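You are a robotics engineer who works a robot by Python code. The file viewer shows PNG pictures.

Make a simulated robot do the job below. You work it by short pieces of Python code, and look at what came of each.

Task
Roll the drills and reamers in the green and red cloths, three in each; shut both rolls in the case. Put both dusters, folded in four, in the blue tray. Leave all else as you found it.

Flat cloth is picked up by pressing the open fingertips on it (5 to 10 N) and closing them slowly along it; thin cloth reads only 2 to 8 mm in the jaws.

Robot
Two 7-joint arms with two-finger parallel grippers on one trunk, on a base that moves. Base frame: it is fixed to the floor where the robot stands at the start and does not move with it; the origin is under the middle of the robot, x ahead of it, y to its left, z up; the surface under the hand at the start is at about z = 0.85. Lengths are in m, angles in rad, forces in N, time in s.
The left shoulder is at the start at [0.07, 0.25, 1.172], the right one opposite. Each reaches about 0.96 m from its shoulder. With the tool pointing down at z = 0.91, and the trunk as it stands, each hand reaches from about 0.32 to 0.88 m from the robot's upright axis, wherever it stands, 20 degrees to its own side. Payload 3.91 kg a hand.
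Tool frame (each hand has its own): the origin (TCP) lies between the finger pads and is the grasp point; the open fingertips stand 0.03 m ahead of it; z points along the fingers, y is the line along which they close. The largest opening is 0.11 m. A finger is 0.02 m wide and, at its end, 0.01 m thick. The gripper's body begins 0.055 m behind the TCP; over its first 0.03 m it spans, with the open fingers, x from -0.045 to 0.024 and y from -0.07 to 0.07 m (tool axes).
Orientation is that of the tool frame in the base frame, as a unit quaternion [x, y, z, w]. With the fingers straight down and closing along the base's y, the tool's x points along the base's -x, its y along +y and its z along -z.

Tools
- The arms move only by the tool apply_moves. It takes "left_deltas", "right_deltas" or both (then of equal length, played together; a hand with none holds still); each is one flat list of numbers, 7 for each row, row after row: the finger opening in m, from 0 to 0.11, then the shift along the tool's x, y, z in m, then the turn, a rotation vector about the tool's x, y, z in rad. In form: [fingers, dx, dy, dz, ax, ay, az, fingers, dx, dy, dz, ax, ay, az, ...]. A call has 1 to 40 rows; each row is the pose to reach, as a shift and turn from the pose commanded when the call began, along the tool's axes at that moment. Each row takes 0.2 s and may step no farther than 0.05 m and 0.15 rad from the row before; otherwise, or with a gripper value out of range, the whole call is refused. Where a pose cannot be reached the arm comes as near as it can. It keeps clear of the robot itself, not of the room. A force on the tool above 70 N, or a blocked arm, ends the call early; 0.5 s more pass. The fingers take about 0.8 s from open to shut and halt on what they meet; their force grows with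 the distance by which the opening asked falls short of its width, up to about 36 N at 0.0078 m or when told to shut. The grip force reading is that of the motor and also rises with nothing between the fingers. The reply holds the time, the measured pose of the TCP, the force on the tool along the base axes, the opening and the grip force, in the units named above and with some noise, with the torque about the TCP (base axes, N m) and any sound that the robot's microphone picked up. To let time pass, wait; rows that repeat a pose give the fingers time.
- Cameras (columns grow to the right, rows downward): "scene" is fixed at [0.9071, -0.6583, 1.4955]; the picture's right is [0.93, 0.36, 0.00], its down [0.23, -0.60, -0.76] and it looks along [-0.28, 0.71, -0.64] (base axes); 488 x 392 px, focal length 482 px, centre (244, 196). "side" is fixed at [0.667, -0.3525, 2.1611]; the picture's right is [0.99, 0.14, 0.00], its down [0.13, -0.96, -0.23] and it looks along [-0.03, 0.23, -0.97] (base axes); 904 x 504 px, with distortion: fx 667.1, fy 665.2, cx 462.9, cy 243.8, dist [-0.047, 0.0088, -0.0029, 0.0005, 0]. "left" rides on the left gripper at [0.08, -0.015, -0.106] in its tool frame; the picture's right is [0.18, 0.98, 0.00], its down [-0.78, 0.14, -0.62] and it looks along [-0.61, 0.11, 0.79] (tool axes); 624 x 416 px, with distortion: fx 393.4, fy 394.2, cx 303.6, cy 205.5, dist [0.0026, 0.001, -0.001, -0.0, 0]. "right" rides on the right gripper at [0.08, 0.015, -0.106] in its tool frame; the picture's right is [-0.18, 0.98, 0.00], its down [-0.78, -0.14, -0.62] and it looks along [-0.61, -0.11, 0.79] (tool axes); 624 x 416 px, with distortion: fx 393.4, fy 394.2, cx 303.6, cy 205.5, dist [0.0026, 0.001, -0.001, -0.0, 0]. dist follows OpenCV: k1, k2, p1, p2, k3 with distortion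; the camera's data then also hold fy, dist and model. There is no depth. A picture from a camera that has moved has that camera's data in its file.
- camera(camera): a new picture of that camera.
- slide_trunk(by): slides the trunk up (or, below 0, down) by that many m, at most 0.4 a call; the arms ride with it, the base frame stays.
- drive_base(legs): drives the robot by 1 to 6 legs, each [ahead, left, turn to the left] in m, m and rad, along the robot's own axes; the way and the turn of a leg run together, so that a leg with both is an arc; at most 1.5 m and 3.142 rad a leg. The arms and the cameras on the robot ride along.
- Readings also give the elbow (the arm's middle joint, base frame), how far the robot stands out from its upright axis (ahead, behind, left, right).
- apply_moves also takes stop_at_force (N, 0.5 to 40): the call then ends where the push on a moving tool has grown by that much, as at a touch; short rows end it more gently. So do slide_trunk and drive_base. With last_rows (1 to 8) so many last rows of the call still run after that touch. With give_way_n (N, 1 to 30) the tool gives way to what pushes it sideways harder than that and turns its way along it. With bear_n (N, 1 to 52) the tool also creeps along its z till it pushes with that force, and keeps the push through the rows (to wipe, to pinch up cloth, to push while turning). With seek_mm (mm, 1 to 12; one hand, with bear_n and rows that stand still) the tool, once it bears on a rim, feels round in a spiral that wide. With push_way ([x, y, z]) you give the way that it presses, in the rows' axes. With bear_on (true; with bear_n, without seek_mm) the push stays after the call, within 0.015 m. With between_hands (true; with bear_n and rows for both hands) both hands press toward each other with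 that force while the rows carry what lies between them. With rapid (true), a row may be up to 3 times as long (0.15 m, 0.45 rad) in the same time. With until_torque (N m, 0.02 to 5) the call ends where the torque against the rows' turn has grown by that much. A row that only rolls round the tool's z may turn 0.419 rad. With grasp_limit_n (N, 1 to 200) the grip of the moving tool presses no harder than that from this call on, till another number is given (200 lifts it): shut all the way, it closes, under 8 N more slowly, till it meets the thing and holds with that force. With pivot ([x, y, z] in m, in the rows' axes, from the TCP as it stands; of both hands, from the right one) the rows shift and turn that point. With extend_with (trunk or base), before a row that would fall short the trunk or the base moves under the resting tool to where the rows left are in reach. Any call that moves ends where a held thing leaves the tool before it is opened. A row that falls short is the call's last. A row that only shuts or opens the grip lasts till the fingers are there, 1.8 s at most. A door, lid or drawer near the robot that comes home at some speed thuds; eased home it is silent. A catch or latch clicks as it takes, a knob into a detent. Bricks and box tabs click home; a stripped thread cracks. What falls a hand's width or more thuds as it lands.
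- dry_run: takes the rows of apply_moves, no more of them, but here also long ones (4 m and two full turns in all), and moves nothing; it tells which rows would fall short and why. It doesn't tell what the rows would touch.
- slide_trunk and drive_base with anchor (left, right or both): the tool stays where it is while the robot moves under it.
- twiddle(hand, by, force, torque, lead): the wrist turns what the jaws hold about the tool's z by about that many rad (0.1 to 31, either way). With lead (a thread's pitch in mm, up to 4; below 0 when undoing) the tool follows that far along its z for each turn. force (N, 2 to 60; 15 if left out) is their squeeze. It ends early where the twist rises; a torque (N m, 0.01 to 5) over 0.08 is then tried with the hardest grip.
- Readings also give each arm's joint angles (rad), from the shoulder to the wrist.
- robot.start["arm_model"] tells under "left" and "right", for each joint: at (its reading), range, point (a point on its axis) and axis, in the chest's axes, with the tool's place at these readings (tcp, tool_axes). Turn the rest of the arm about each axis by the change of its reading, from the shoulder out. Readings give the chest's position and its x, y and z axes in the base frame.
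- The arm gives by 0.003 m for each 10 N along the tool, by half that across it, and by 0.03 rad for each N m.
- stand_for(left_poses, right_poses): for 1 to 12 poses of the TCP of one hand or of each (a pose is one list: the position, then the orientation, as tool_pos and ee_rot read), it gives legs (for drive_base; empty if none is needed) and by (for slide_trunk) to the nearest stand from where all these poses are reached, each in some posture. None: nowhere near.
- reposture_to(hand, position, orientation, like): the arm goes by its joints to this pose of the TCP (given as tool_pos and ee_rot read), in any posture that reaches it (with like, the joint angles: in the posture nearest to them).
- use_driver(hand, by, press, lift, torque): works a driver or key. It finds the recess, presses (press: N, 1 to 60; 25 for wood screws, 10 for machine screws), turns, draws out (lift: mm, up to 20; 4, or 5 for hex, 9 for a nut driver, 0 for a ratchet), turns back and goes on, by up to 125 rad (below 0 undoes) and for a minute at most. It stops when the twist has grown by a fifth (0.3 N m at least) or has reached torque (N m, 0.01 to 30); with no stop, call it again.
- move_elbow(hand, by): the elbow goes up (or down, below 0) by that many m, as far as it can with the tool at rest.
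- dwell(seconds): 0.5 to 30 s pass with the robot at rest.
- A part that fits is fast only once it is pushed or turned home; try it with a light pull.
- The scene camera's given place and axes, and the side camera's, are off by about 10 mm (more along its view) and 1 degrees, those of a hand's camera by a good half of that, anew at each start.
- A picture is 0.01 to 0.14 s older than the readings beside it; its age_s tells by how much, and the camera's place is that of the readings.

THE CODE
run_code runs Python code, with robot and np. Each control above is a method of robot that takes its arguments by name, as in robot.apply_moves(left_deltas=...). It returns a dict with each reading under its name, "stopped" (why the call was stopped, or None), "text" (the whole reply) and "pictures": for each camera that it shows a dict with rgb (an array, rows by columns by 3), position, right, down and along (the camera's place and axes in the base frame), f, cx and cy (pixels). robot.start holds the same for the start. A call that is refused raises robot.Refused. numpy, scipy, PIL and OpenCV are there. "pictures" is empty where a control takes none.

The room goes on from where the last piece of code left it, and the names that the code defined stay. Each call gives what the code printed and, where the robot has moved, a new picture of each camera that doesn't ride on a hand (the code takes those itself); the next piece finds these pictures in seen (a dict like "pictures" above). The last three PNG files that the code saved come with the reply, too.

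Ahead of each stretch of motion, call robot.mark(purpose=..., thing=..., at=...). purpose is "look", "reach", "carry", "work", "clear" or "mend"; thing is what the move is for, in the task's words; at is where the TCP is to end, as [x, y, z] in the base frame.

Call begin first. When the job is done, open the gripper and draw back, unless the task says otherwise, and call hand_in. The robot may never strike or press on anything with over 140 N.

Request:
begin()

```text
The code runs in /workdir/runs/start0.
time: 0.0
left_tool_pos: [0.5102, 0.3287, 1.0549]
left_ee_rot: [-0.004, 1.0, 0.0, -0.001]
left_wrist_force: [0.0, 0.0, 0.0]
left_wrist_torque: [0.0, 0.0, 0.0]
left_opening: 0.11
left_grasp_force: 0.1
left_joint angles: [1.159, 1.007, -0.838, 2.004, 1.524, -2.002, 0.915]
left_elbow: [0.2831, 0.5801, 1.0939]
right_tool_pos: [0.4886, -0.109, 1.0271]
right_ee_rot: [0.002, 1.0, 0.0, 0.0]
right_wrist_force: [0.0, 0.0, 0.0]
right_wrist_torque: [0.0, 0.0, 0.0]
right_opening: 0.11
right_grasp_force: 0.0
right_joint angles: [1.286, 0.555, -1.103, 2.035, -1.662, 1.955, -1.735]
right_elbow: [0.4081, -0.445, 1.082]
trunk travel left (down, up): [-0.607, 0.333]
robot x, y, heading: [0.0052, 0.0001, -0.0]
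stands out: [0.57, 0.29, 0.67, 0.52]
chest position: [0.0043, 0.0008, 1.1715]
chest axes: [[1.0, 0.0, -0.0037], [0.0, 1.0, -0.0008], [0.0037, 0.0008, 1.0]]
at 0 s; pictures: scene, side
```

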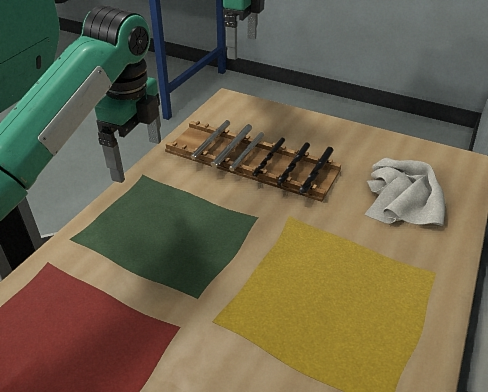

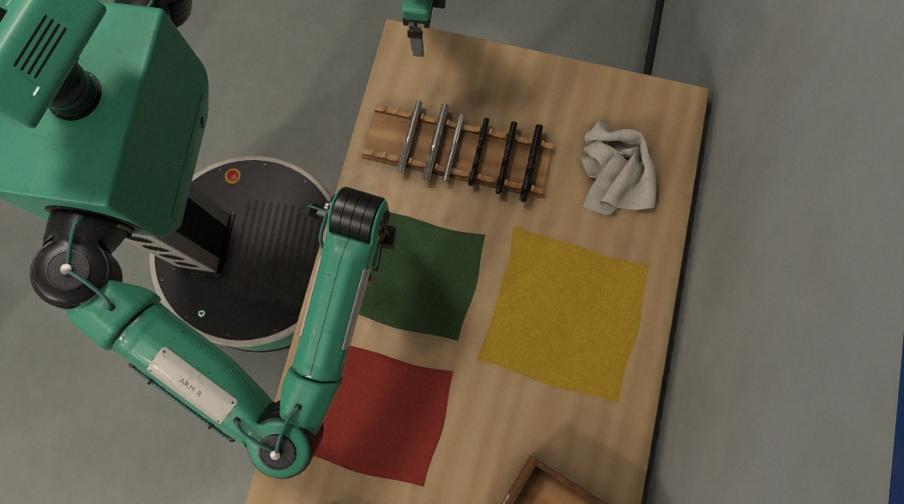

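```python
from PIL import Image
import os, json
print(os.getcwd())
def save(rgb, name, scale=1):
    im = Image.fromarray(np.asarray(rgb).astype(np.uint8))
    if scale!=1: im = im.resize((int(im.width*scale), int(im.height*scale)), Image.LANCZOS)
    im.save(name)
print(robot.start.keys())
for k,v in robot.start.items():
    if k not in ('pictures','text'): print(k, v)
for k,v in robot.start['pictures'].items():
    print(k, {a:b for a,b in v.items() if a!='rgb'})
rl = robot.camera(camera='left'); rr = robot.camera(camera='right')
print(rl['text'])
for r in (rl, rr):
    for k,v in r['pictures'].items():
        print(k, {a:b for a,b in v.items() if a!='rgb'})
        save(v['rgb'], k+'0.png', 1.5)
save(robot.start['pictures']['side']['rgb'],'side0.png',2)
```

```text
/workdir/runs/start0
dict_keys(['stopped', 'text', 'time', 'left_tool_pos', 'left_ee_rot', 'left_wrist_force', 'left_wrist_torque', 'left_opening', 'left_grasp_force', 'left_joint angles', 'left_elbow', 'right_tool_pos', 'right_ee_rot', 'right_wrist_force', 'right_wrist_torque', 'right_opening', 'right_grasp_force', 'right_joint angles', 'right_elbow', 'trunk travel left (down, up)', 'robot x, y, heading', 'stands out', 'chest position', 'chest axes', 'pictures', 'arm_model'])
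stopped None
time 0.0
left_tool_pos [0.5102, 0.3287, 1.0549]
left_ee_rot [-0.004, 1.0, 0.0, -0.001]
left_wrist_force [0.0, 0.0, 0.0]
left_wrist_torque [0.0, 0.0, 0.0]
left_opening 0.11
left_grasp_force 0.1
left_joint angles [1.159, 1.007, -0.838, 2.004, 1.524, -2.002, 0.915]
left_elbow [0.2831, 0.5801, 1.0939]
right_tool_pos [0.4886, -0.109, 1.0271]
right_ee_rot [0.002, 1.0, 0.0, 0.0]
right_wrist_force [0.0, 0.0, 0.0]
right_wrist_torque [0.0, 0.0, 0.0]
right_opening 0.11
right_grasp_force 0.0
right_joint angles [1.286, 0.555, -1.103, 2.035, -1.662, 1.955, -1.735]
right_elbow [0.4081, -0.445, 1.082]
trunk travel left (down, up) [-0.607, 0.333]
robot x, y, heading [0.0052, 0.0001, -0.0]
stands out [0.57, 0.29, 0.67, 0.52]
chest position [0.0043, 0.0008, 1.1715]
chest axes [[1.0, 0.0, -0.0037], [0.0, 1.0, -0.0008], [0.0037, 0.0008, 1.0]]
arm_model {'left': {'at': [1.1589, 1.00775, -0.83741, 2.00364, 1.5228, -2.00102, 0.91403], 'range': [[-1.15192, 2.96706], [-0.40143, 2.56563], [-2.56563, 2.56563], [0.03491, 2.51327], [-2.86234, 2.86234], [-2.00713, 2.00713], [-3.00197, 3.00197]], 'point': [[0.0656, 0.1735, 0.0007], [0.0656, 0.2491, 0.0008], [0.1244, 0.3506, -0.0246], [0.2784, 0.5795, -0.0764], [0.3606, 0.5069, -0.0275], [0.5013, 0.327, 0.0781], [0.5016, 0.327, 0.0231]], 'axis': [[0.0, -1.0, -0.0008], [0.3969, -0.0007, 0.9178], [-0.4899, -0.8458, 0.2112], [0.2246, -0.3566, -0.9069], [-0.5591, 0.715, -0.4197], [-0.7864, -0.6177, -0.0047], [-0.0055, -0.0007, 1.0]], 'slides': [False, False, False, False, False, False, False], 'tcp': [0.5023, 0.3271, -0.1119], 'tool_axes': [[-0.9999, -0.0091, -0.0055], [-0.0091, 1.0, 0.0006], [0.0055, 0.0007, -1.0]]}, 'right': {'at': [1.28561, 0.55467, -1.10375, 2.03418, -1.66138, 1.95425, -1.73398], 'range': [[-1.15192, 2.96706], [-0.40143, 2.56563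], [-2.56563, 2.56563], [0.03491, 2.51327], [-2.86234, 2.86234], [-2.00713, 2.00713], [-3.00197, 3.00197]], 'point': [[0.0656, -0.1753, 0.0004], [0.0656, -0.2509, 0.0004], [0.1636, -0.3141, -0.028], [0.4038, -0.4463, -0.0881], [0.4414, -0.3407, -0.0451], [0.4794, -0.1107, 0.0496], [0.4798, -0.1107, -0.0054]], 'axis': [[0.0, -1.0, -0.0008], [-0.2777, 0.0007, -0.9607], [0.8166, -0.5265, -0.2364], [0.0202, -0.3834, 0.9234], [0.1509, 0.9141, 0.3763], [-0.9861, 0.1659, -0.0075], [0.0078, 0.001, -1.0]], 'slides': [False, False, False, False, False, False, False], 'tcp': [0.4809, -0.1105, -0.1404], 'tool_axes': [[-1.0, 0.0035, -0.0078], [0.0035, 1.0, 0.001], [0.0078, 0.001, -1.0]]}}
scene {'position': array([ 0.9071, -0.6583,  1.4955]), 'right': array([0.9324, 0.3615, 0.    ]), 'down': array([ 0.2331, -0.6012, -0.7643]), 'along': array([-0.2763,  0.7126, -0.6448]), 'f': 481.8, 'cx': 244.0, 'cy': 196.0, 'age_s': 0.028}
right {'position': array([ 0.409 , -0.0948,  1.1334]), 'right': array([1.802e-01, 9.837e-01, 5.000e-04]), 'down': array([ 0.7751, -0.1423,  0.6156]), 'along': array([ 0.6055, -0.1106, -0.7881]), 'f': 393.4, 'cx': 303.6, 'cy': 205.5, 'fy': 394.2, 'dist': array([ 0.0026,  0.001 , -0.001 , -0.    ,  0.    ]), 'model': 'radial', 'age_s': 0.044}
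left {'position': array([0.4302, 0.3135, 1.1603]), 'right': array([-1.886e-01,  9.820e-01,  3.000e-04]), 'down': array([0.7754, 0.1487, 0.6137]), 'along': array([ 0.6026,  0.1159, -0.7895]), 'f': 393.4, 'cx': 303.6, 'cy': 205.5, 'fy': 394.2, 'dist': array([ 0.0026,  0.001 , -0.001 , -0.    ,  0.    ]), 'model': 'radial', 'age_s': 0.022}
side {'position': array([ 0.667 , -0.3525,  2.1611]), 'right': array([0.9904, 0.1379, 0.    ]), 'down': array([ 0.1341, -0.9627, -0.235 ]), 'along': array([-0.0324,  0.2327, -0.972 ]), 'f': 667.1, 'cx': 462.9, 'cy': 243.8, 'fy': 665.2, 'dist': array([-0.047 ,  0.0088, -0.0029,  0.0005,  0.    ]), 'model': 'radial', 'age_s': 0.032}
taken
left {'position': array([0.4302, 0.3135, 1.1603]), 'right': array([-1.886e-01,  9.820e-01,  3.000e-04]), 'down': array([0.7754, 0.1487, 0.6137]), 'along': array([ 0.6026,  0.1159, -0.7895]), 'f': 393.4, 'cx': 303.6, 'cy': 205.5, 'fy': 394.2, 'dist': array([ 0.0026,  0.001 , -0.001 , -0.    ,  0.    ]), 'model': 'radial', 'age_s': 0.022}
right {'position': array([ 0.409 , -0.0948,  1.1334]), 'right': array([1.802e-01, 9.837e-01, 5.000e-04]), 'down': array([ 0.7751, -0.1423,  0.6156]), 'along': array([ 0.6055, -0.1106, -0.7881]), 'f': 393.4, 'cx': 303.6, 'cy': 205.5, 'fy': 394.2, 'dist': array([ 0.0026,  0.001 , -0.001 , -0.    ,  0.    ]), 'model': 'radial', 'age_s': 0.044}
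at 0 s; pictures: left0.png, right0.png, side0.png
```

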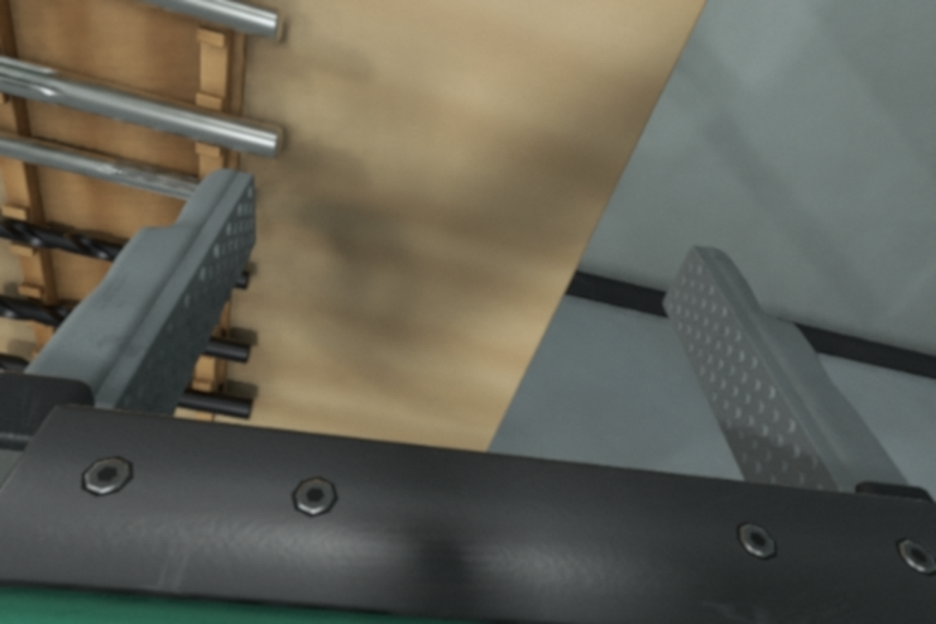

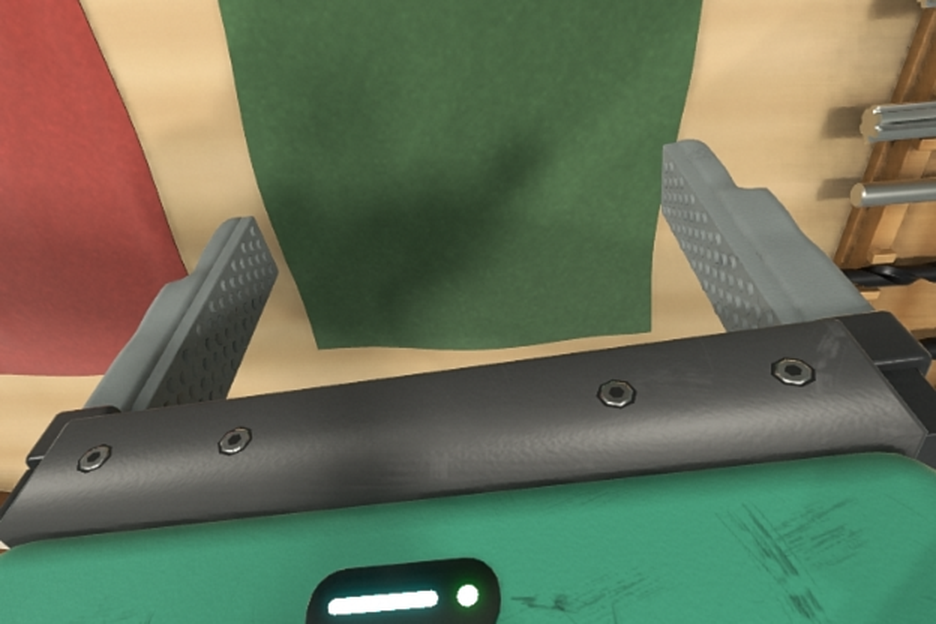

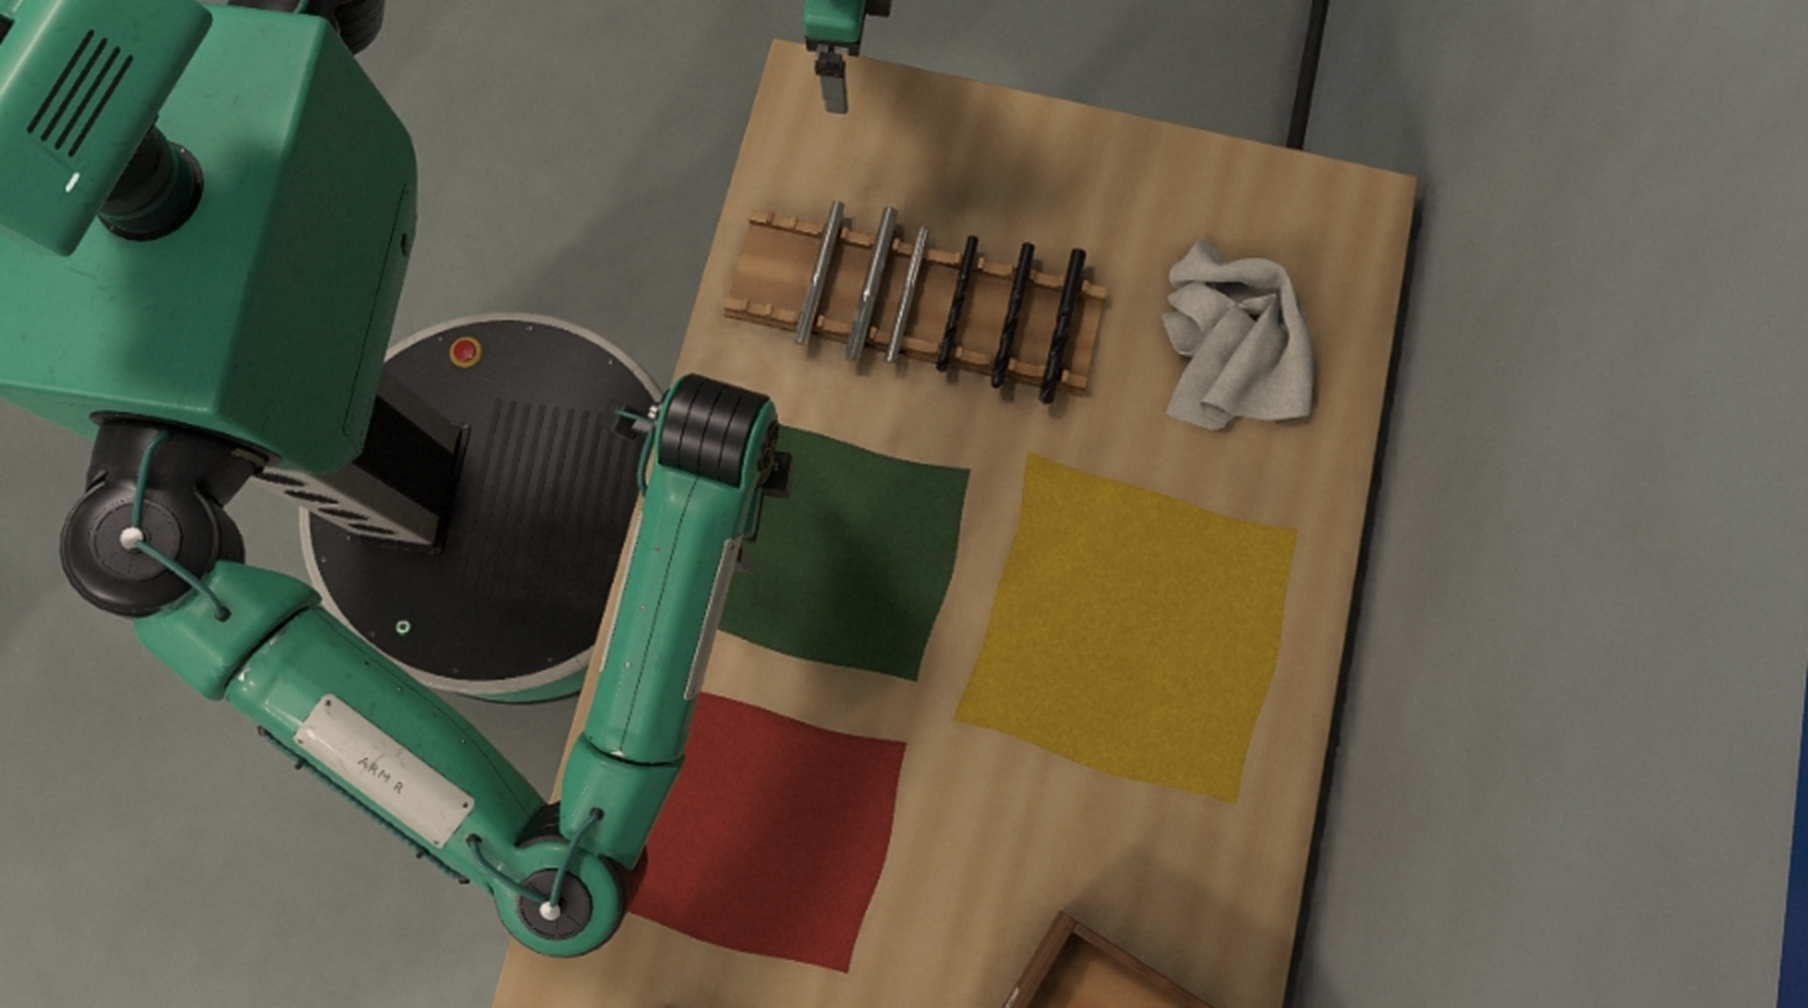

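```python
import cv2
from scipy.spatial.transform import Rotation as Rot
def camK(c):
    K=np.array([[c['f'],0,c['cx']],[0,c.get('fy',c['f']),c['cy']],[0,0,1.]])
    d=np.array(c.get('dist',np.zeros(5)),float)
    R=np.array([c['right'],c['down'],c['along']],float)
    return K,d,R,np.array(c['position'],float)
def proj(c,P):
    K,d,R,p=camK(c); P=np.atleast_2d(np.array(P,float))
    X=(P-p)@R.T
    x=X[:,0]/X[:,2]; y=X[:,1]/X[:,2]; r2=x*x+y*y
    k1,k2,p1,p2,k3=d
    f=1+k1*r2+k2*r2**2+k3*r2**3
    xd=x*f+2*p1*x*y+p2*(r2+2*x*x); yd=y*f+p1*(r2+2*y*y)+2*p2*x*y
    uv=np.c_[K[0,0]*xd+K[0,2],K[1,1]*yd+K[1,2]]
    uv[X[:,2]<=0.01]=-1e4
    return uv
def ray(c,uv):
    K,d,R,p=camK(c)
    n=cv2.undistortPoints(np.array(uv,float).reshape(-1,1,2),K,d).reshape(-1,2)
    v=np.c_[n,np.ones(len(n))]@R
    return p,v/np.linalg.norm(v,axis=1)[:,None]
def back(c,uv,z=0.85):
    p,v=ray(c,uv); t=(z-p[2])/v[:,2]
    return p+v*t[:,None]
def tri(c1,uv1,c2,uv2):
    p1,v1=ray(c1,uv1); p2,v2=ray(c2,uv2); out=[]
    for a,b in zip(v1,v2):
        t=np.linalg.lstsq(np.c_[a,-b],p2-p1,rcond=None)[0]
        A=p1+a*t[0]; B=p2+b*t[1]; out.append(np.r_[(A+B)/2,np.linalg.norm(A-B)])
    return np.array(out)
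def ortho(c,x0,x1,y0,y1,z=0.85,res=0.001,grid=0.05,name=None):
    # picture: right = +x, up = +y
    xs=np.arange(x0,x1,res); ys=np.arange(y1,y0,-res)
    X,Y=np.meshgrid(xs,ys)
    uv=proj(c,np.c_[X.ravel(),Y.ravel(),np.full(X.size,z)])
    im=cv2.remap(np.asarray(c['rgb']).astype(np.uint8),uv[:,0].reshape(X.shape).astype(np.float32),uv[:,1].reshape(X.shape).astype(np.float32),cv2.INTER_CUBIC)
    im=np.ascontiguousarray(im)
    if grid:
        ov=im.copy()
        for gx in np.arange(np.ceil(x0/grid)*grid,x1,grid):
            u=int(round((gx-x0)/res)); cv2.line(ov,(u,0),(u,im.shape[0]),(255,255,255),1)
        for gy in np.arange(np.ceil(y0/grid)*grid,y1,grid):
            v=int(round((y1-gy)/res)); cv2.line(ov,(0,v),(im.shape[1],v),(255,255,255),1)
        im=cv2.addWeighted(ov,0.25,im,0.75,0)
        for gx in np.arange(np.ceil(x0/grid)*grid,x1,grid):
            u=int(round((gx-x0)/res)); cv2.putText(im,'%.2f'%gx,(u+1,11),0,0.36,(0,255,255),1)
        for gy in np.arange(np.ceil(y0/grid)*grid,y1,grid):
            v=int(round((y1-gy)/res)); cv2.putText(im,'%.2f'%gy,(1,v-2),0,0.36,(0,255,255),1)
    if name: save(im,name)
    return im
S0=robot.start['pictures']
ortho(S0['side'],0.25,1.2,-0.65,0.55,name='o_side.png')
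ortho(S0['scene'],0.25,1.2,-0.65,0.55,name='o_scene.png')
save(S0['scene']['rgb'],'scene0.png',3)
```

```text
at 0 s; pictures: o_side.png, o_scene.png, scene0.png
```

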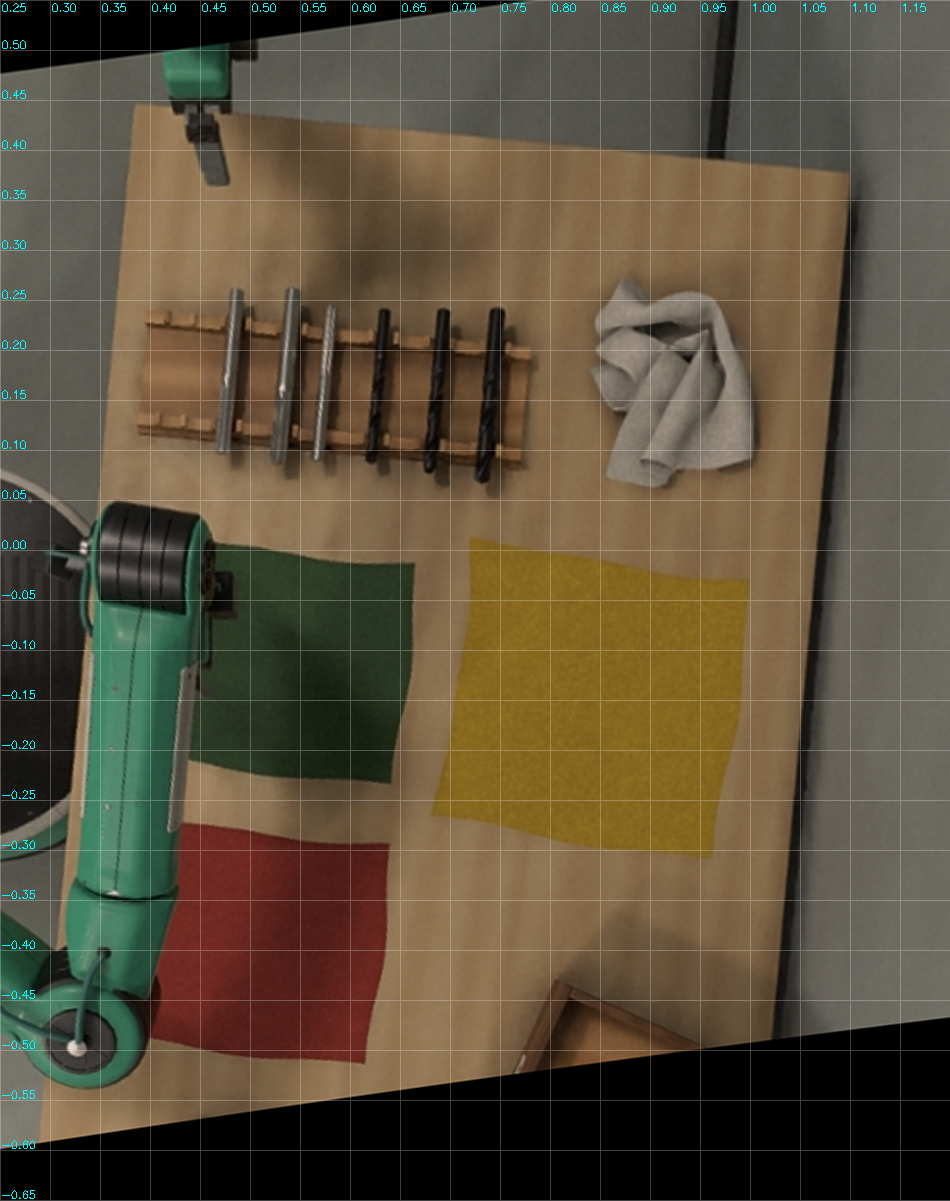

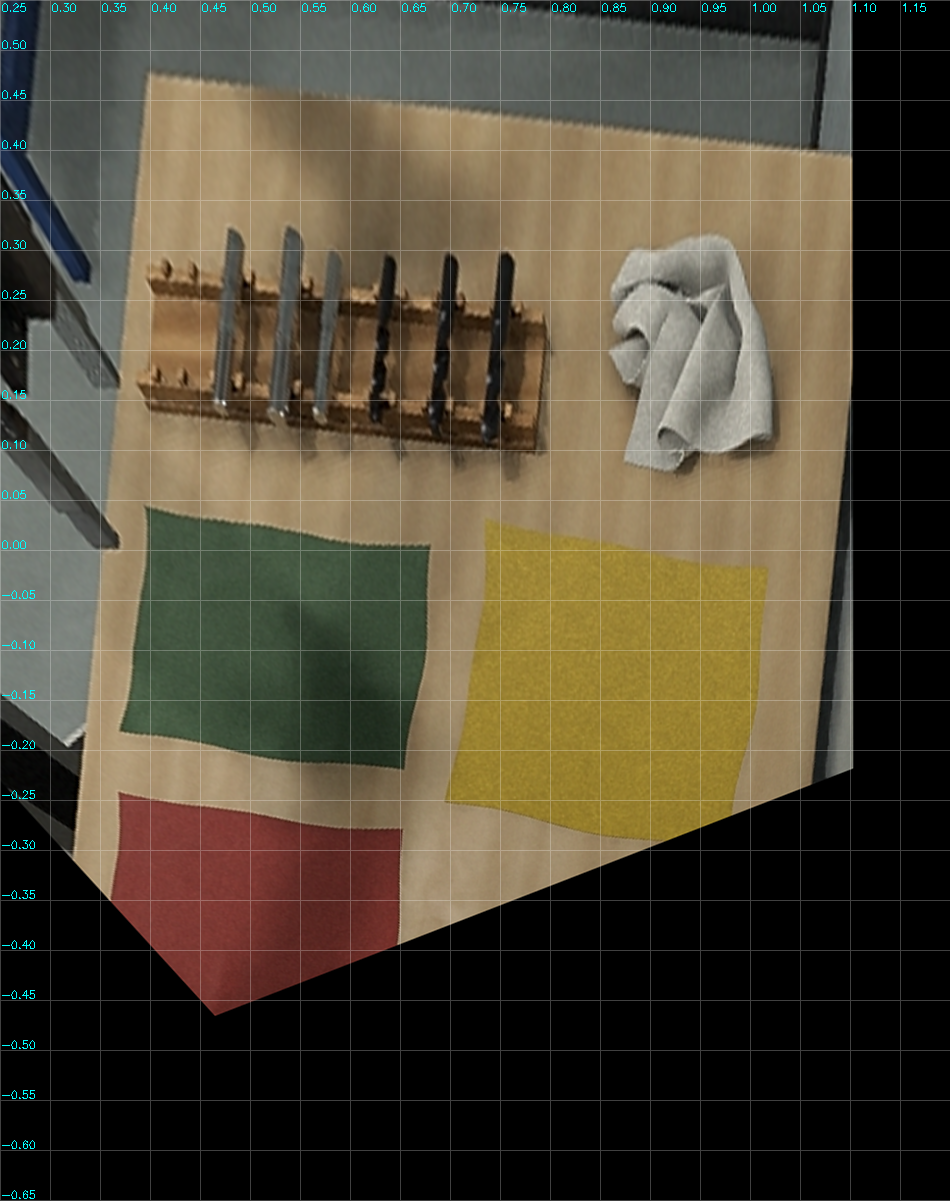

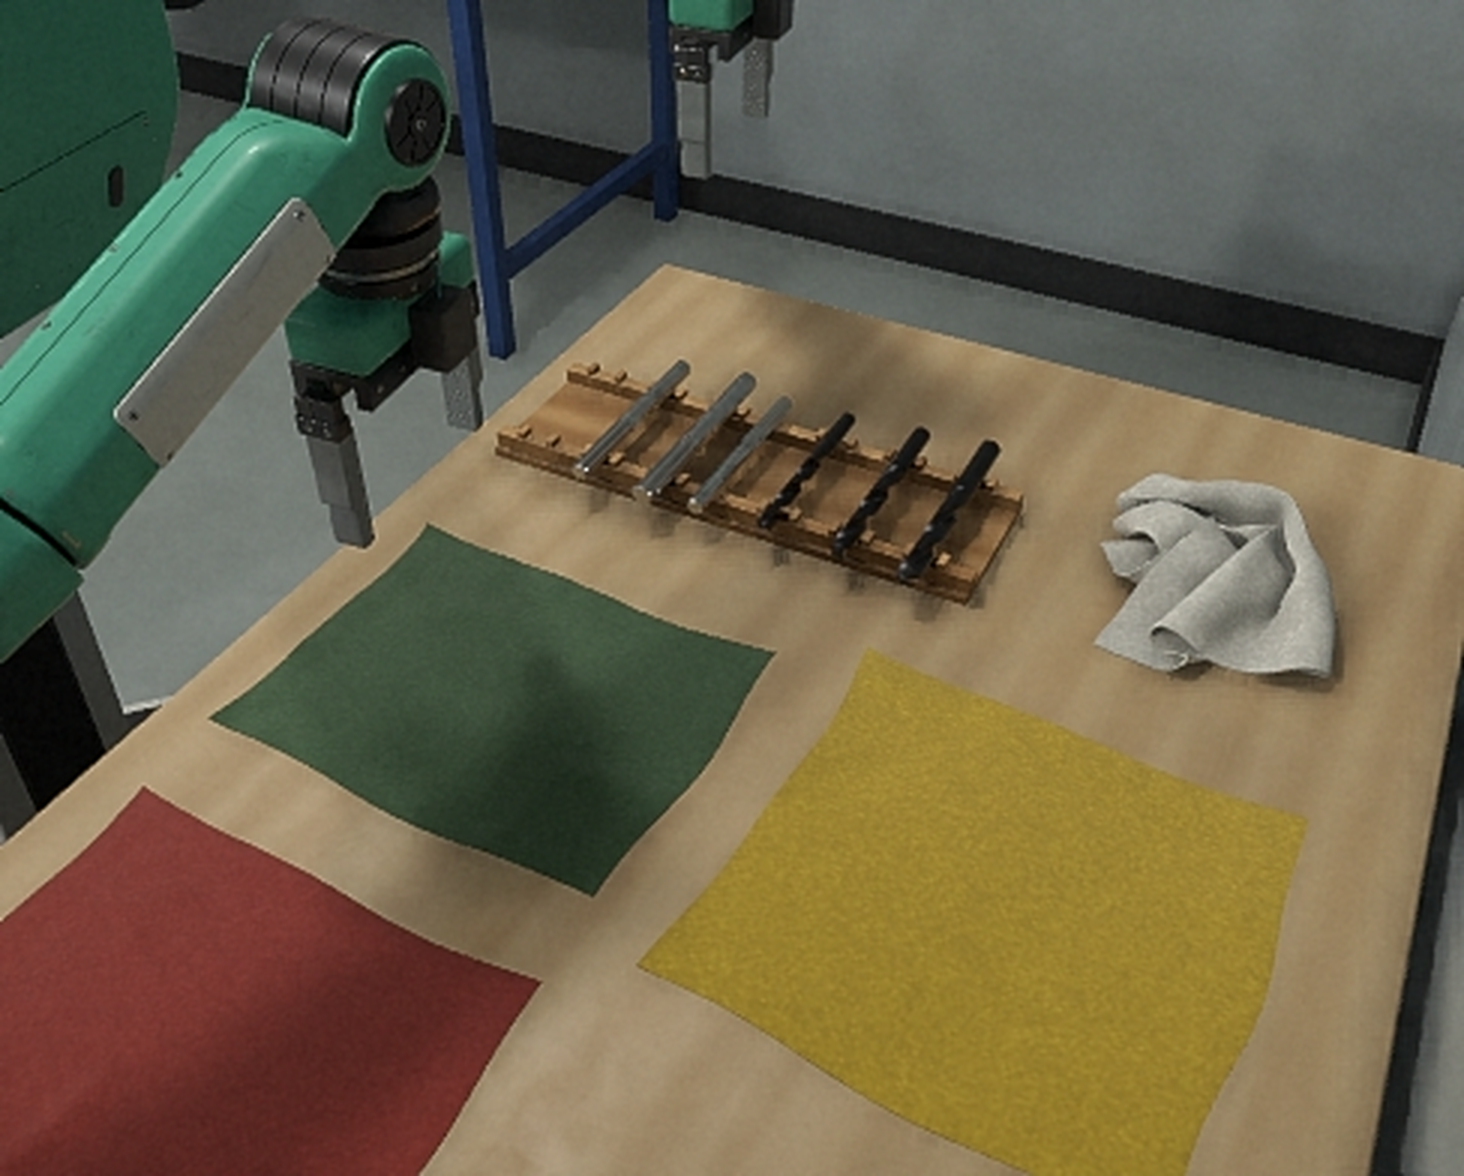

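```python
import time
from scipy.spatial.transform import Slerp
from scipy.interpolate import PchipInterpolator
R0=Rot.from_quat([0,1,0,0])
def ori(yaw=0,pitch=0,roll=0):
    # degrees. pitch>0: fingers lean toward the way the camera looks; roll about that heading
    return Rot.from_euler('z',yaw,degrees=True)*Rot.from_euler('y',-pitch,degrees=True)*Rot.from_euler('x',roll,degrees=True)*R0
ST={'last':robot.start}
CMD={h:[np.array(robot.start[h+'_tool_pos']),Rot.from_quat(robot.start[h+'_ee_rot']),0.11] for h in('left','right')}
def sync(r,hands=('left','right')):
    for h in hands:
        CMD[h][0]=np.array(r[h+'_tool_pos']); CMD[h][1]=Rot.from_quat(r[h+'_ee_rot'])
def brief(r,hands=('left','right')):
    s='t=%.1f stopped=%s'%(r['time'],r['stopped'])
    for h in hands:
        s+='\n %s pos=%s F=%s open=%.4f gf=%.1f q=%s'%(h,np.round(r[h+'_tool_pos'],4).tolist(),r[h+'_wrist_force'],r[h+'_opening'],r[h+'_grasp_force'],np.round(r[h+'_joint angles'],2).tolist())
    known=('time','left_','right_','trunk travel','robot x','stands out','chest ')
    extra=[l for l in r['text'].split('\n') if l.strip() and not l.startswith(known)]
    if extra: s+='\n '+' | '.join(extra)
    print(s)
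def mkrows(h,poses):
    p0,r0,_=CMD[h]; out=[]
    for p,r,g in poses:
        out+= [float(np.clip(g,0,0.11))]+list(map(float,r0.inv().apply(np.array(p)-p0)))+list(map(float,(r0.inv()*r).as_rotvec()))
    return out
def plan(keys,v=0.04,w=0.12,ease=True,nmin=1):
    # keys: {hand:[(pos,rot,open),...]} the same number for each hand -> rows on one smooth path
    K={h:[tuple(CMD[h])]+[(np.array(k[0],float),k[1],k[2]) for k in ks] for h,ks in keys.items()}
    m=len(next(iter(K.values())))
    vs=np.broadcast_to(v,(m-1,))
    T=[0.]
    for i in range(m-1):
        d=1e-3
        for h in K:
            d=max(d,np.linalg.norm(K[h][i+1][0]-K[h][i][0])/vs[i],(K[h][i][1].inv()*K[h][i+1][1]).magnitude()/w)
        T.append(T[-1]+d)
    T=np.array(T); n=max(nmin,int(np.ceil(T[-1]*(1.15 if ease else 1))))
    while True:
        s=np.arange(1,n+1)/n
        if ease: s=0.65*s+0.35*(3*s*s-2*s**3)
        t=np.clip(s*T[-1],0,T[-1]); out={}; ok=True
        for h in K:
            P=PchipInterpolator(T,np.array([k[0] for k in K[h]]))(t)
            Rr=Slerp(T,Rot.concatenate([k[1] for k in K[h]]))(t)
            G=np.interp(t,T,[k[2] for k in K[h]])
            out[h]=[(P[i],Rr[i],G[i]) for i in range(n)]
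            pp=np.vstack([K[h][0][0],P]); rr=Rot.concatenate([K[h][0][1],Rr])
            if np.linalg.norm(np.diff(pp,axis=0),axis=1).max()>0.049 or (rr[:-1].inv()*rr[1:]).magnitude().max()>0.146: ok=False
        if ok: return out
        n+=1
def play(P,show=True,**kw):
    n=len(next(iter(P.values()))); r=None
    for a in range(0,n,40):
        args={h+'_deltas':mkrows(h,P[h][a:a+40]) for h in P}
        r=robot.apply_moves(**args,**kw); ST['last']=r
        for h in P:
            p,q,g=P[h][min(a+40,n)-1]
            CMD[h][2]=g
            if r['stopped'] or 'bear_n' in kw or 'give_way_n' in kw or np.linalg.norm(p-np.array(r[h+'_tool_pos']))>0.006: sync(r,[h])
            else: CMD[h][0]=np.array(p); CMD[h][1]=q
        if r['stopped']: break
    if show: brief(r,list(P))
    return r
def go(L=None,R=None,v=0.04,w=0.12,ease=True,nmin=1,show=True,**kw):
    keys={}
    if L: keys['left']=L
    if R: keys['right']=R
    return play(plan(keys,v,w,ease,nmin),show=show,**kw)
def dry(L=None,R=None,v=0.04,w=0.12):
    keys={}
    if L: keys['left']=L
    if R: keys['right']=R
    P=plan(keys,v,w); n=len(next(iter(P.values())))
    idx=np.unique(np.linspace(0,n-1,min(n,40)).round().astype(int))
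    r=robot.dry_run(**{h+'_deltas':mkrows(h,[P[h][i] for i in idx]) for h in P})
    print(n,'rows:',r['text']); return r
def cam(n): return robot.camera(camera=n)['pictures'][n]
dry(L=[([0.62,0.17,1.0],ori(-95),0.04)],R=[([0.45,-0.42,1.15],ori(-60,15),0.11)])
# tools: triangulate ends from the fixed cameras
save(S0['side']['rgb'][85:220,350:570],'rack.png',6)
```

```text
16 rows: every row is in reach
at 0 s; pictures: scene, side, rack.png
```

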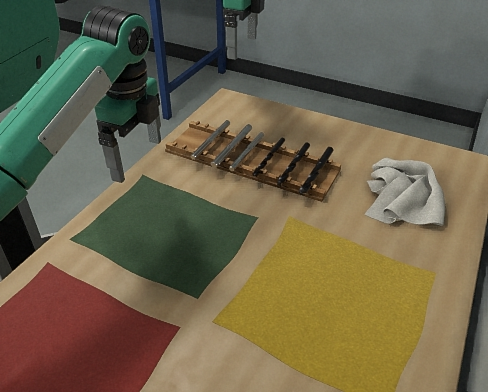

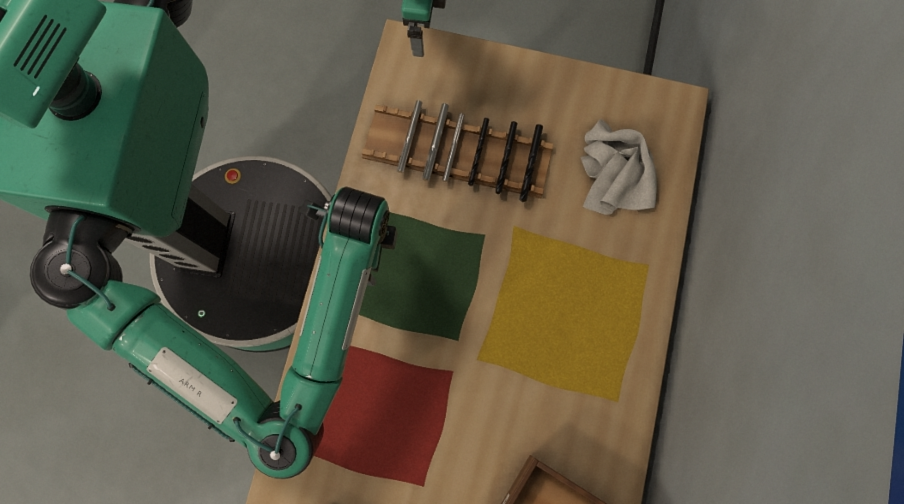

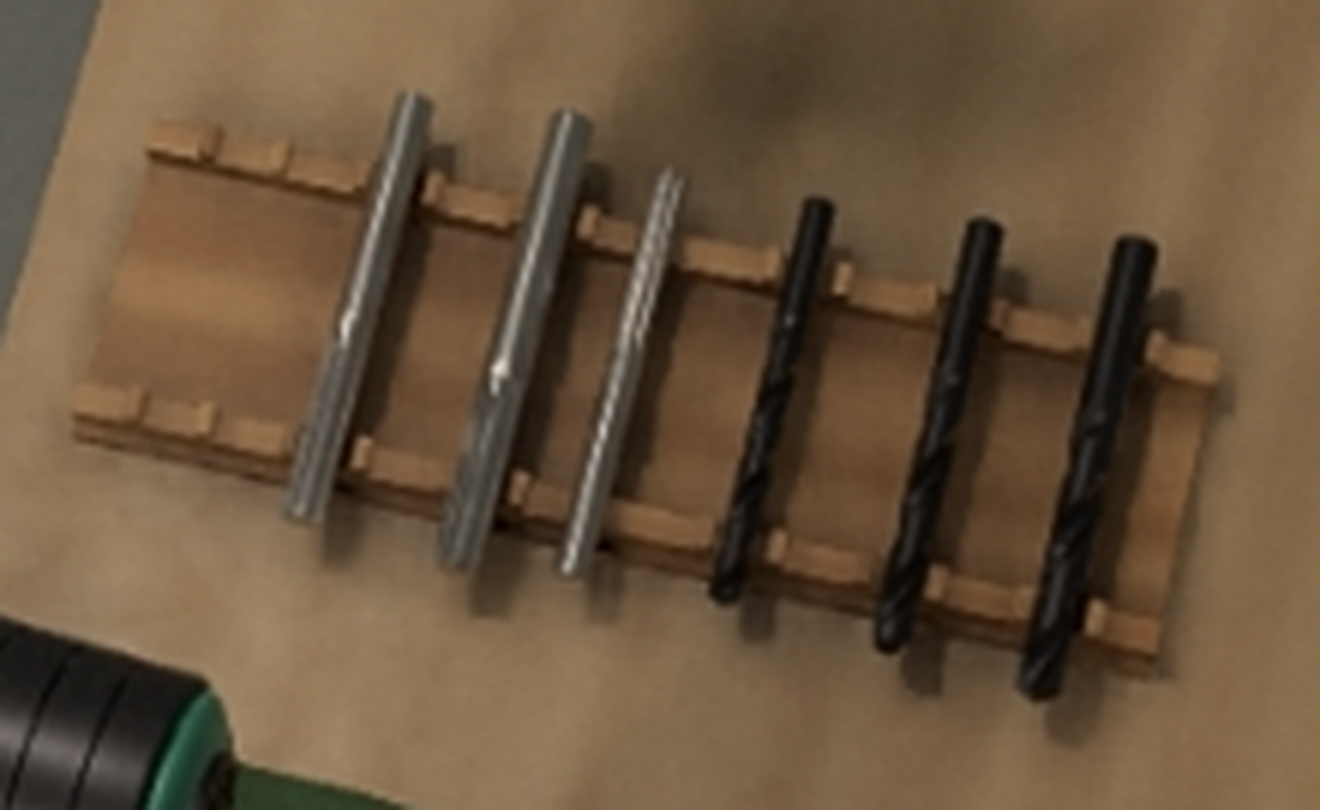

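```python
robot.mark(purpose='reach',thing='drills',at=[0.63,0.22,1.0])
r=go(L=[([0.63,0.22,1.0],ori(-95),0.04)],R=[([0.45,-0.42,1.15],ori(-60,15),0.11)])
cl1=cam('left'); cr1=cam('right')
save(cl1['rgb'],'l.png',2); save(cr1['rgb'],'r.png',2)
ortho(cr1,0.1,1.3,-1.4,-0.3,name='o.png')
```

```text
t=4.3 stopped=None
 left pos=[0.6292, 0.2194, 1.0005] F=[-0.4, -0.6, 0.3] open=0.0405 gf=0.1 q=[1.42, 0.7, -1.3, 1.64, 1.46, -1.75, -0.75]
 right pos=[0.4493, -0.421, 1.1505] F=[-0.5, -0.1, 0.3] open=0.1100 gf=0.0 q=[1.74, 1.31, -1.27, 2.13, -1.54, 2.01, -1.31]
 left joints allow a turn about the tool's z of: [2.094, -3.84] | right joints allow a turn about the tool's z of: [4.189, -1.571]
at 4 s; pictures: scene, side, l.png, r.png, o.png
```

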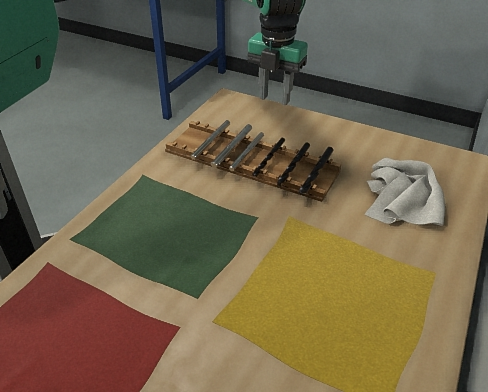

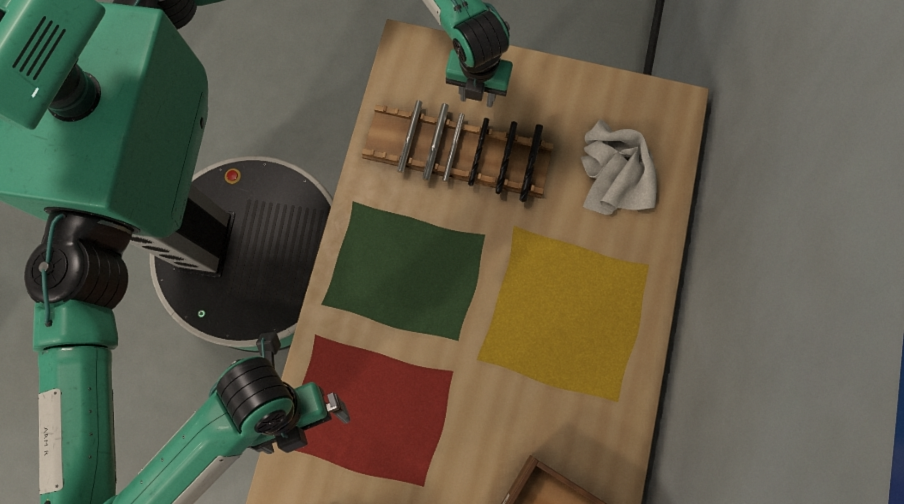

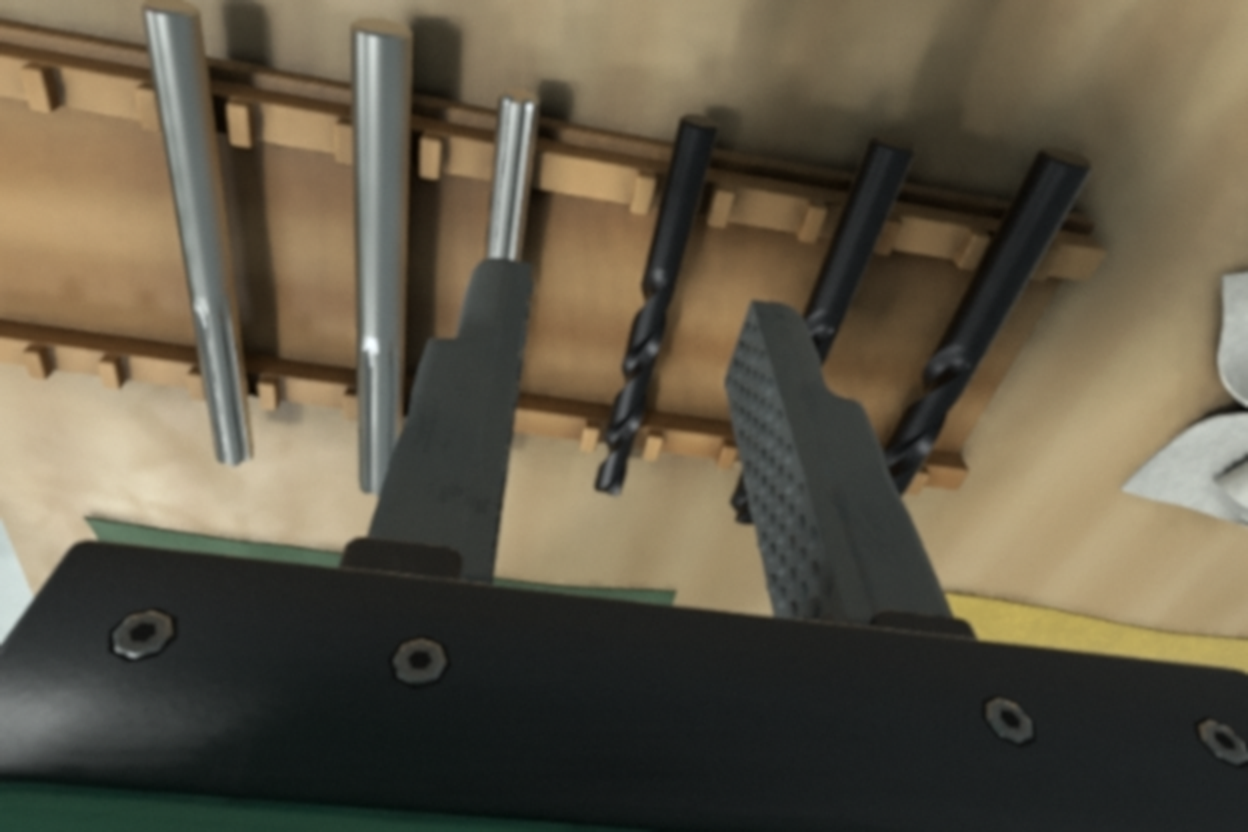

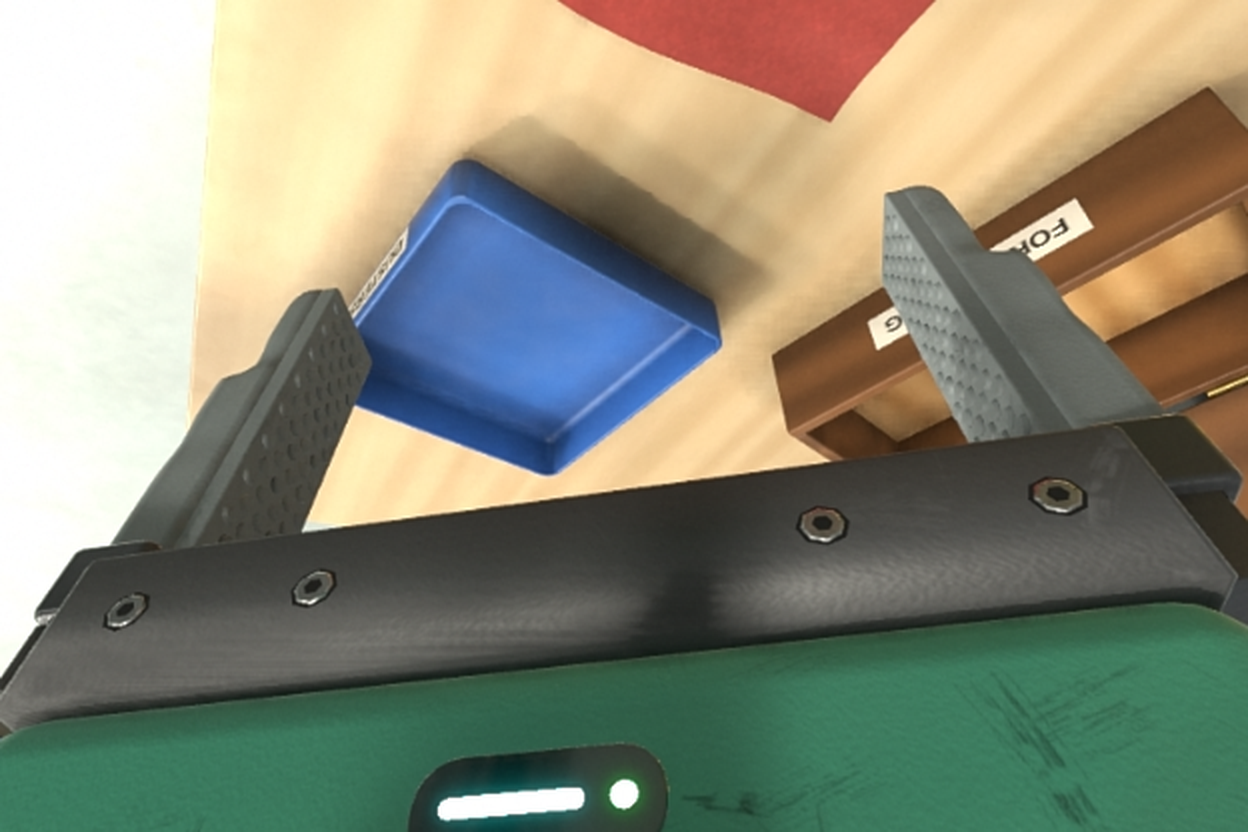

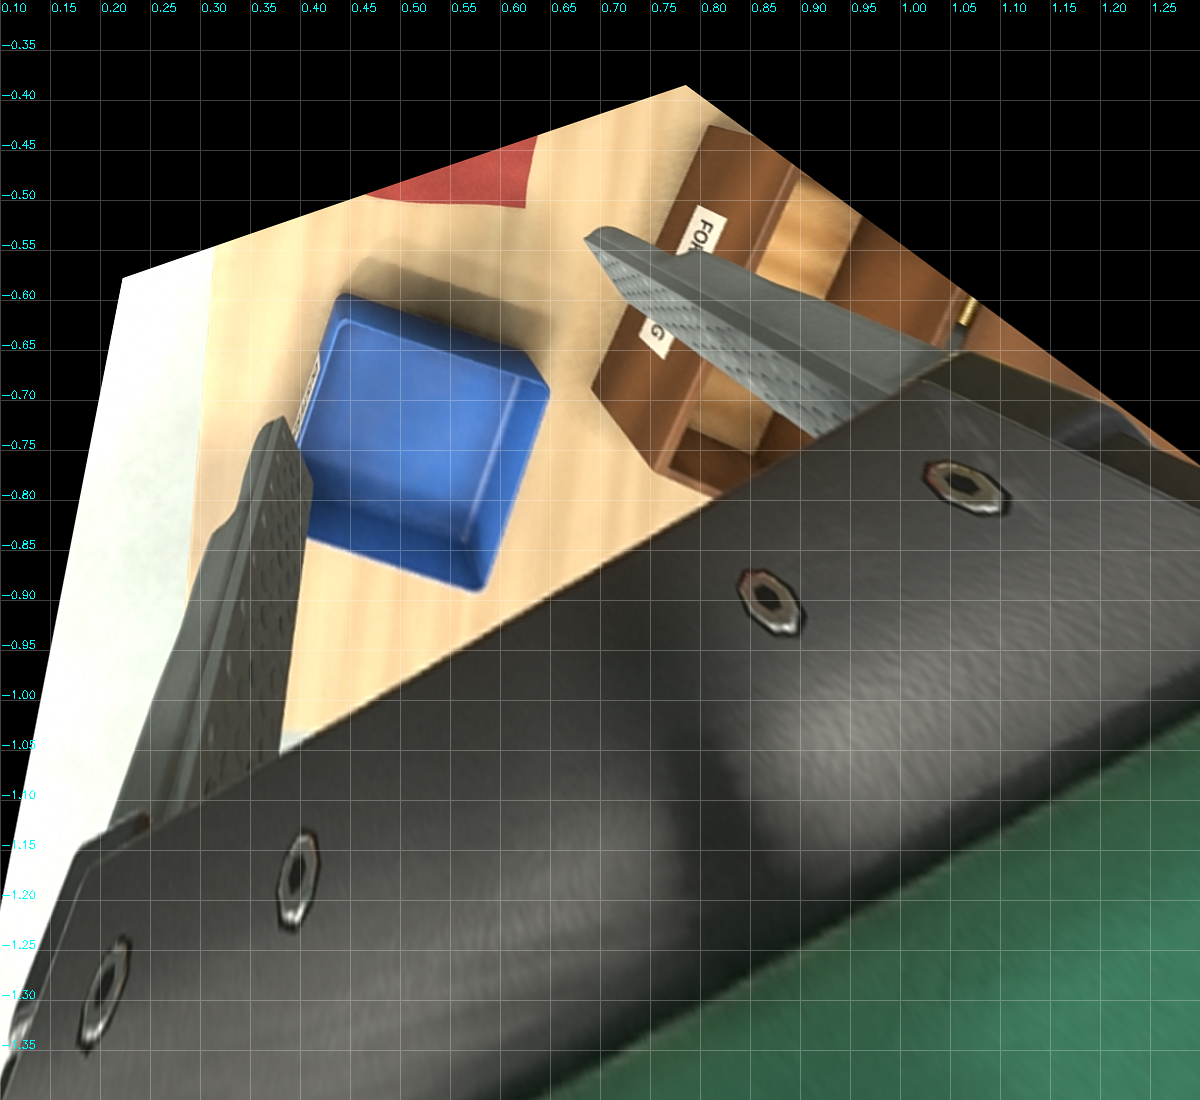

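```python
cl0=rl['pictures']['left']; cr0=rr['pictures']['right']
side1=seen['side']; scene1=seen['scene']
def crop(c,u0,v0,u1,v1,s,name=None,marks=None,step=10):
    im=np.asarray(c['rgb'])[v0:v1,u0:u1].astype(np.uint8)
    im=cv2.resize(im,None,fx=s,fy=s,interpolation=cv2.INTER_CUBIC)
    for u in range(-(-u0//step)*step,u1,step):
        x=int((u-u0+0.5)*s); cv2.line(im,(x,0),(x,6),(0,255,255),1); cv2.putText(im,str(u),(x-10,17),0,0.35,(0,255,255),1)
    for v in range(-(-v0//step)*step,v1,step):
        y=int((v-v0+0.5)*s); cv2.line(im,(0,y),(6,y),(0,255,255),1); cv2.putText(im,str(v),(7,y+4),0,0.35,(0,255,255),1)
    if marks is not None:
        for u,v in marks: cv2.circle(im,(int((u-u0+0.5)*s),int((v-v0+0.5)*s)),3,(255,0,255),-1)
    if name: save(im,name)
    return im
def mask(c,col):
    hsv=cv2.cvtColor(cv2.GaussianBlur(np.asarray(c['rgb']).astype(np.uint8),(3,3),0),cv2.COLOR_RGB2HSV).astype(int)
    H,S,V=hsv[...,0],hsv[...,1],hsv[...,2]
    if col=='green': m=(H>33)&(H<68)&(S>45)
    if col=='red': m=((H<8)|(H>170))&(S>110)
    if col=='yellow': m=(H>20)&(H<33)&(S>150)
    m=cv2.morphologyEx(m.astype(np.uint8),cv2.MORPH_OPEN,np.ones((2,2),np.uint8))
    n,lab,st,_=cv2.connectedComponentsWithStats(m)
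    return (lab==1+np.argmax(st[1:,4]))
def tips(h,r,g=None):
    p=np.array(r[h+'_tool_pos']);q=Rot.from_quat(r[h+'_ee_rot']);g=r[h+'_opening'] if g is None else g
    return np.array([p+q.apply([sx*0.01,sy*(g/2+t),0.03]) for sy in(-1,1) for t in (0,0.01) for sx in (1,-1)])
r1=r
crop(cl1,200,100,460,240,5,'a.png',proj(cl1,tips('left',r1)))
crop(cr1,120,70,500,220,4,'b.png',proj(cr1,tips('right',r1)))
a=crop(scene1,235,30,325,120,8,None,proj(scene1,tips('left',r1)))
b=crop(side1,435,40,525,130,8,None,proj(side1,tips('left',r1)))
save(np.hstack([a,b]),'c.png')
```

```text
at 4 s; pictures: a.png, b.png, c.png
```

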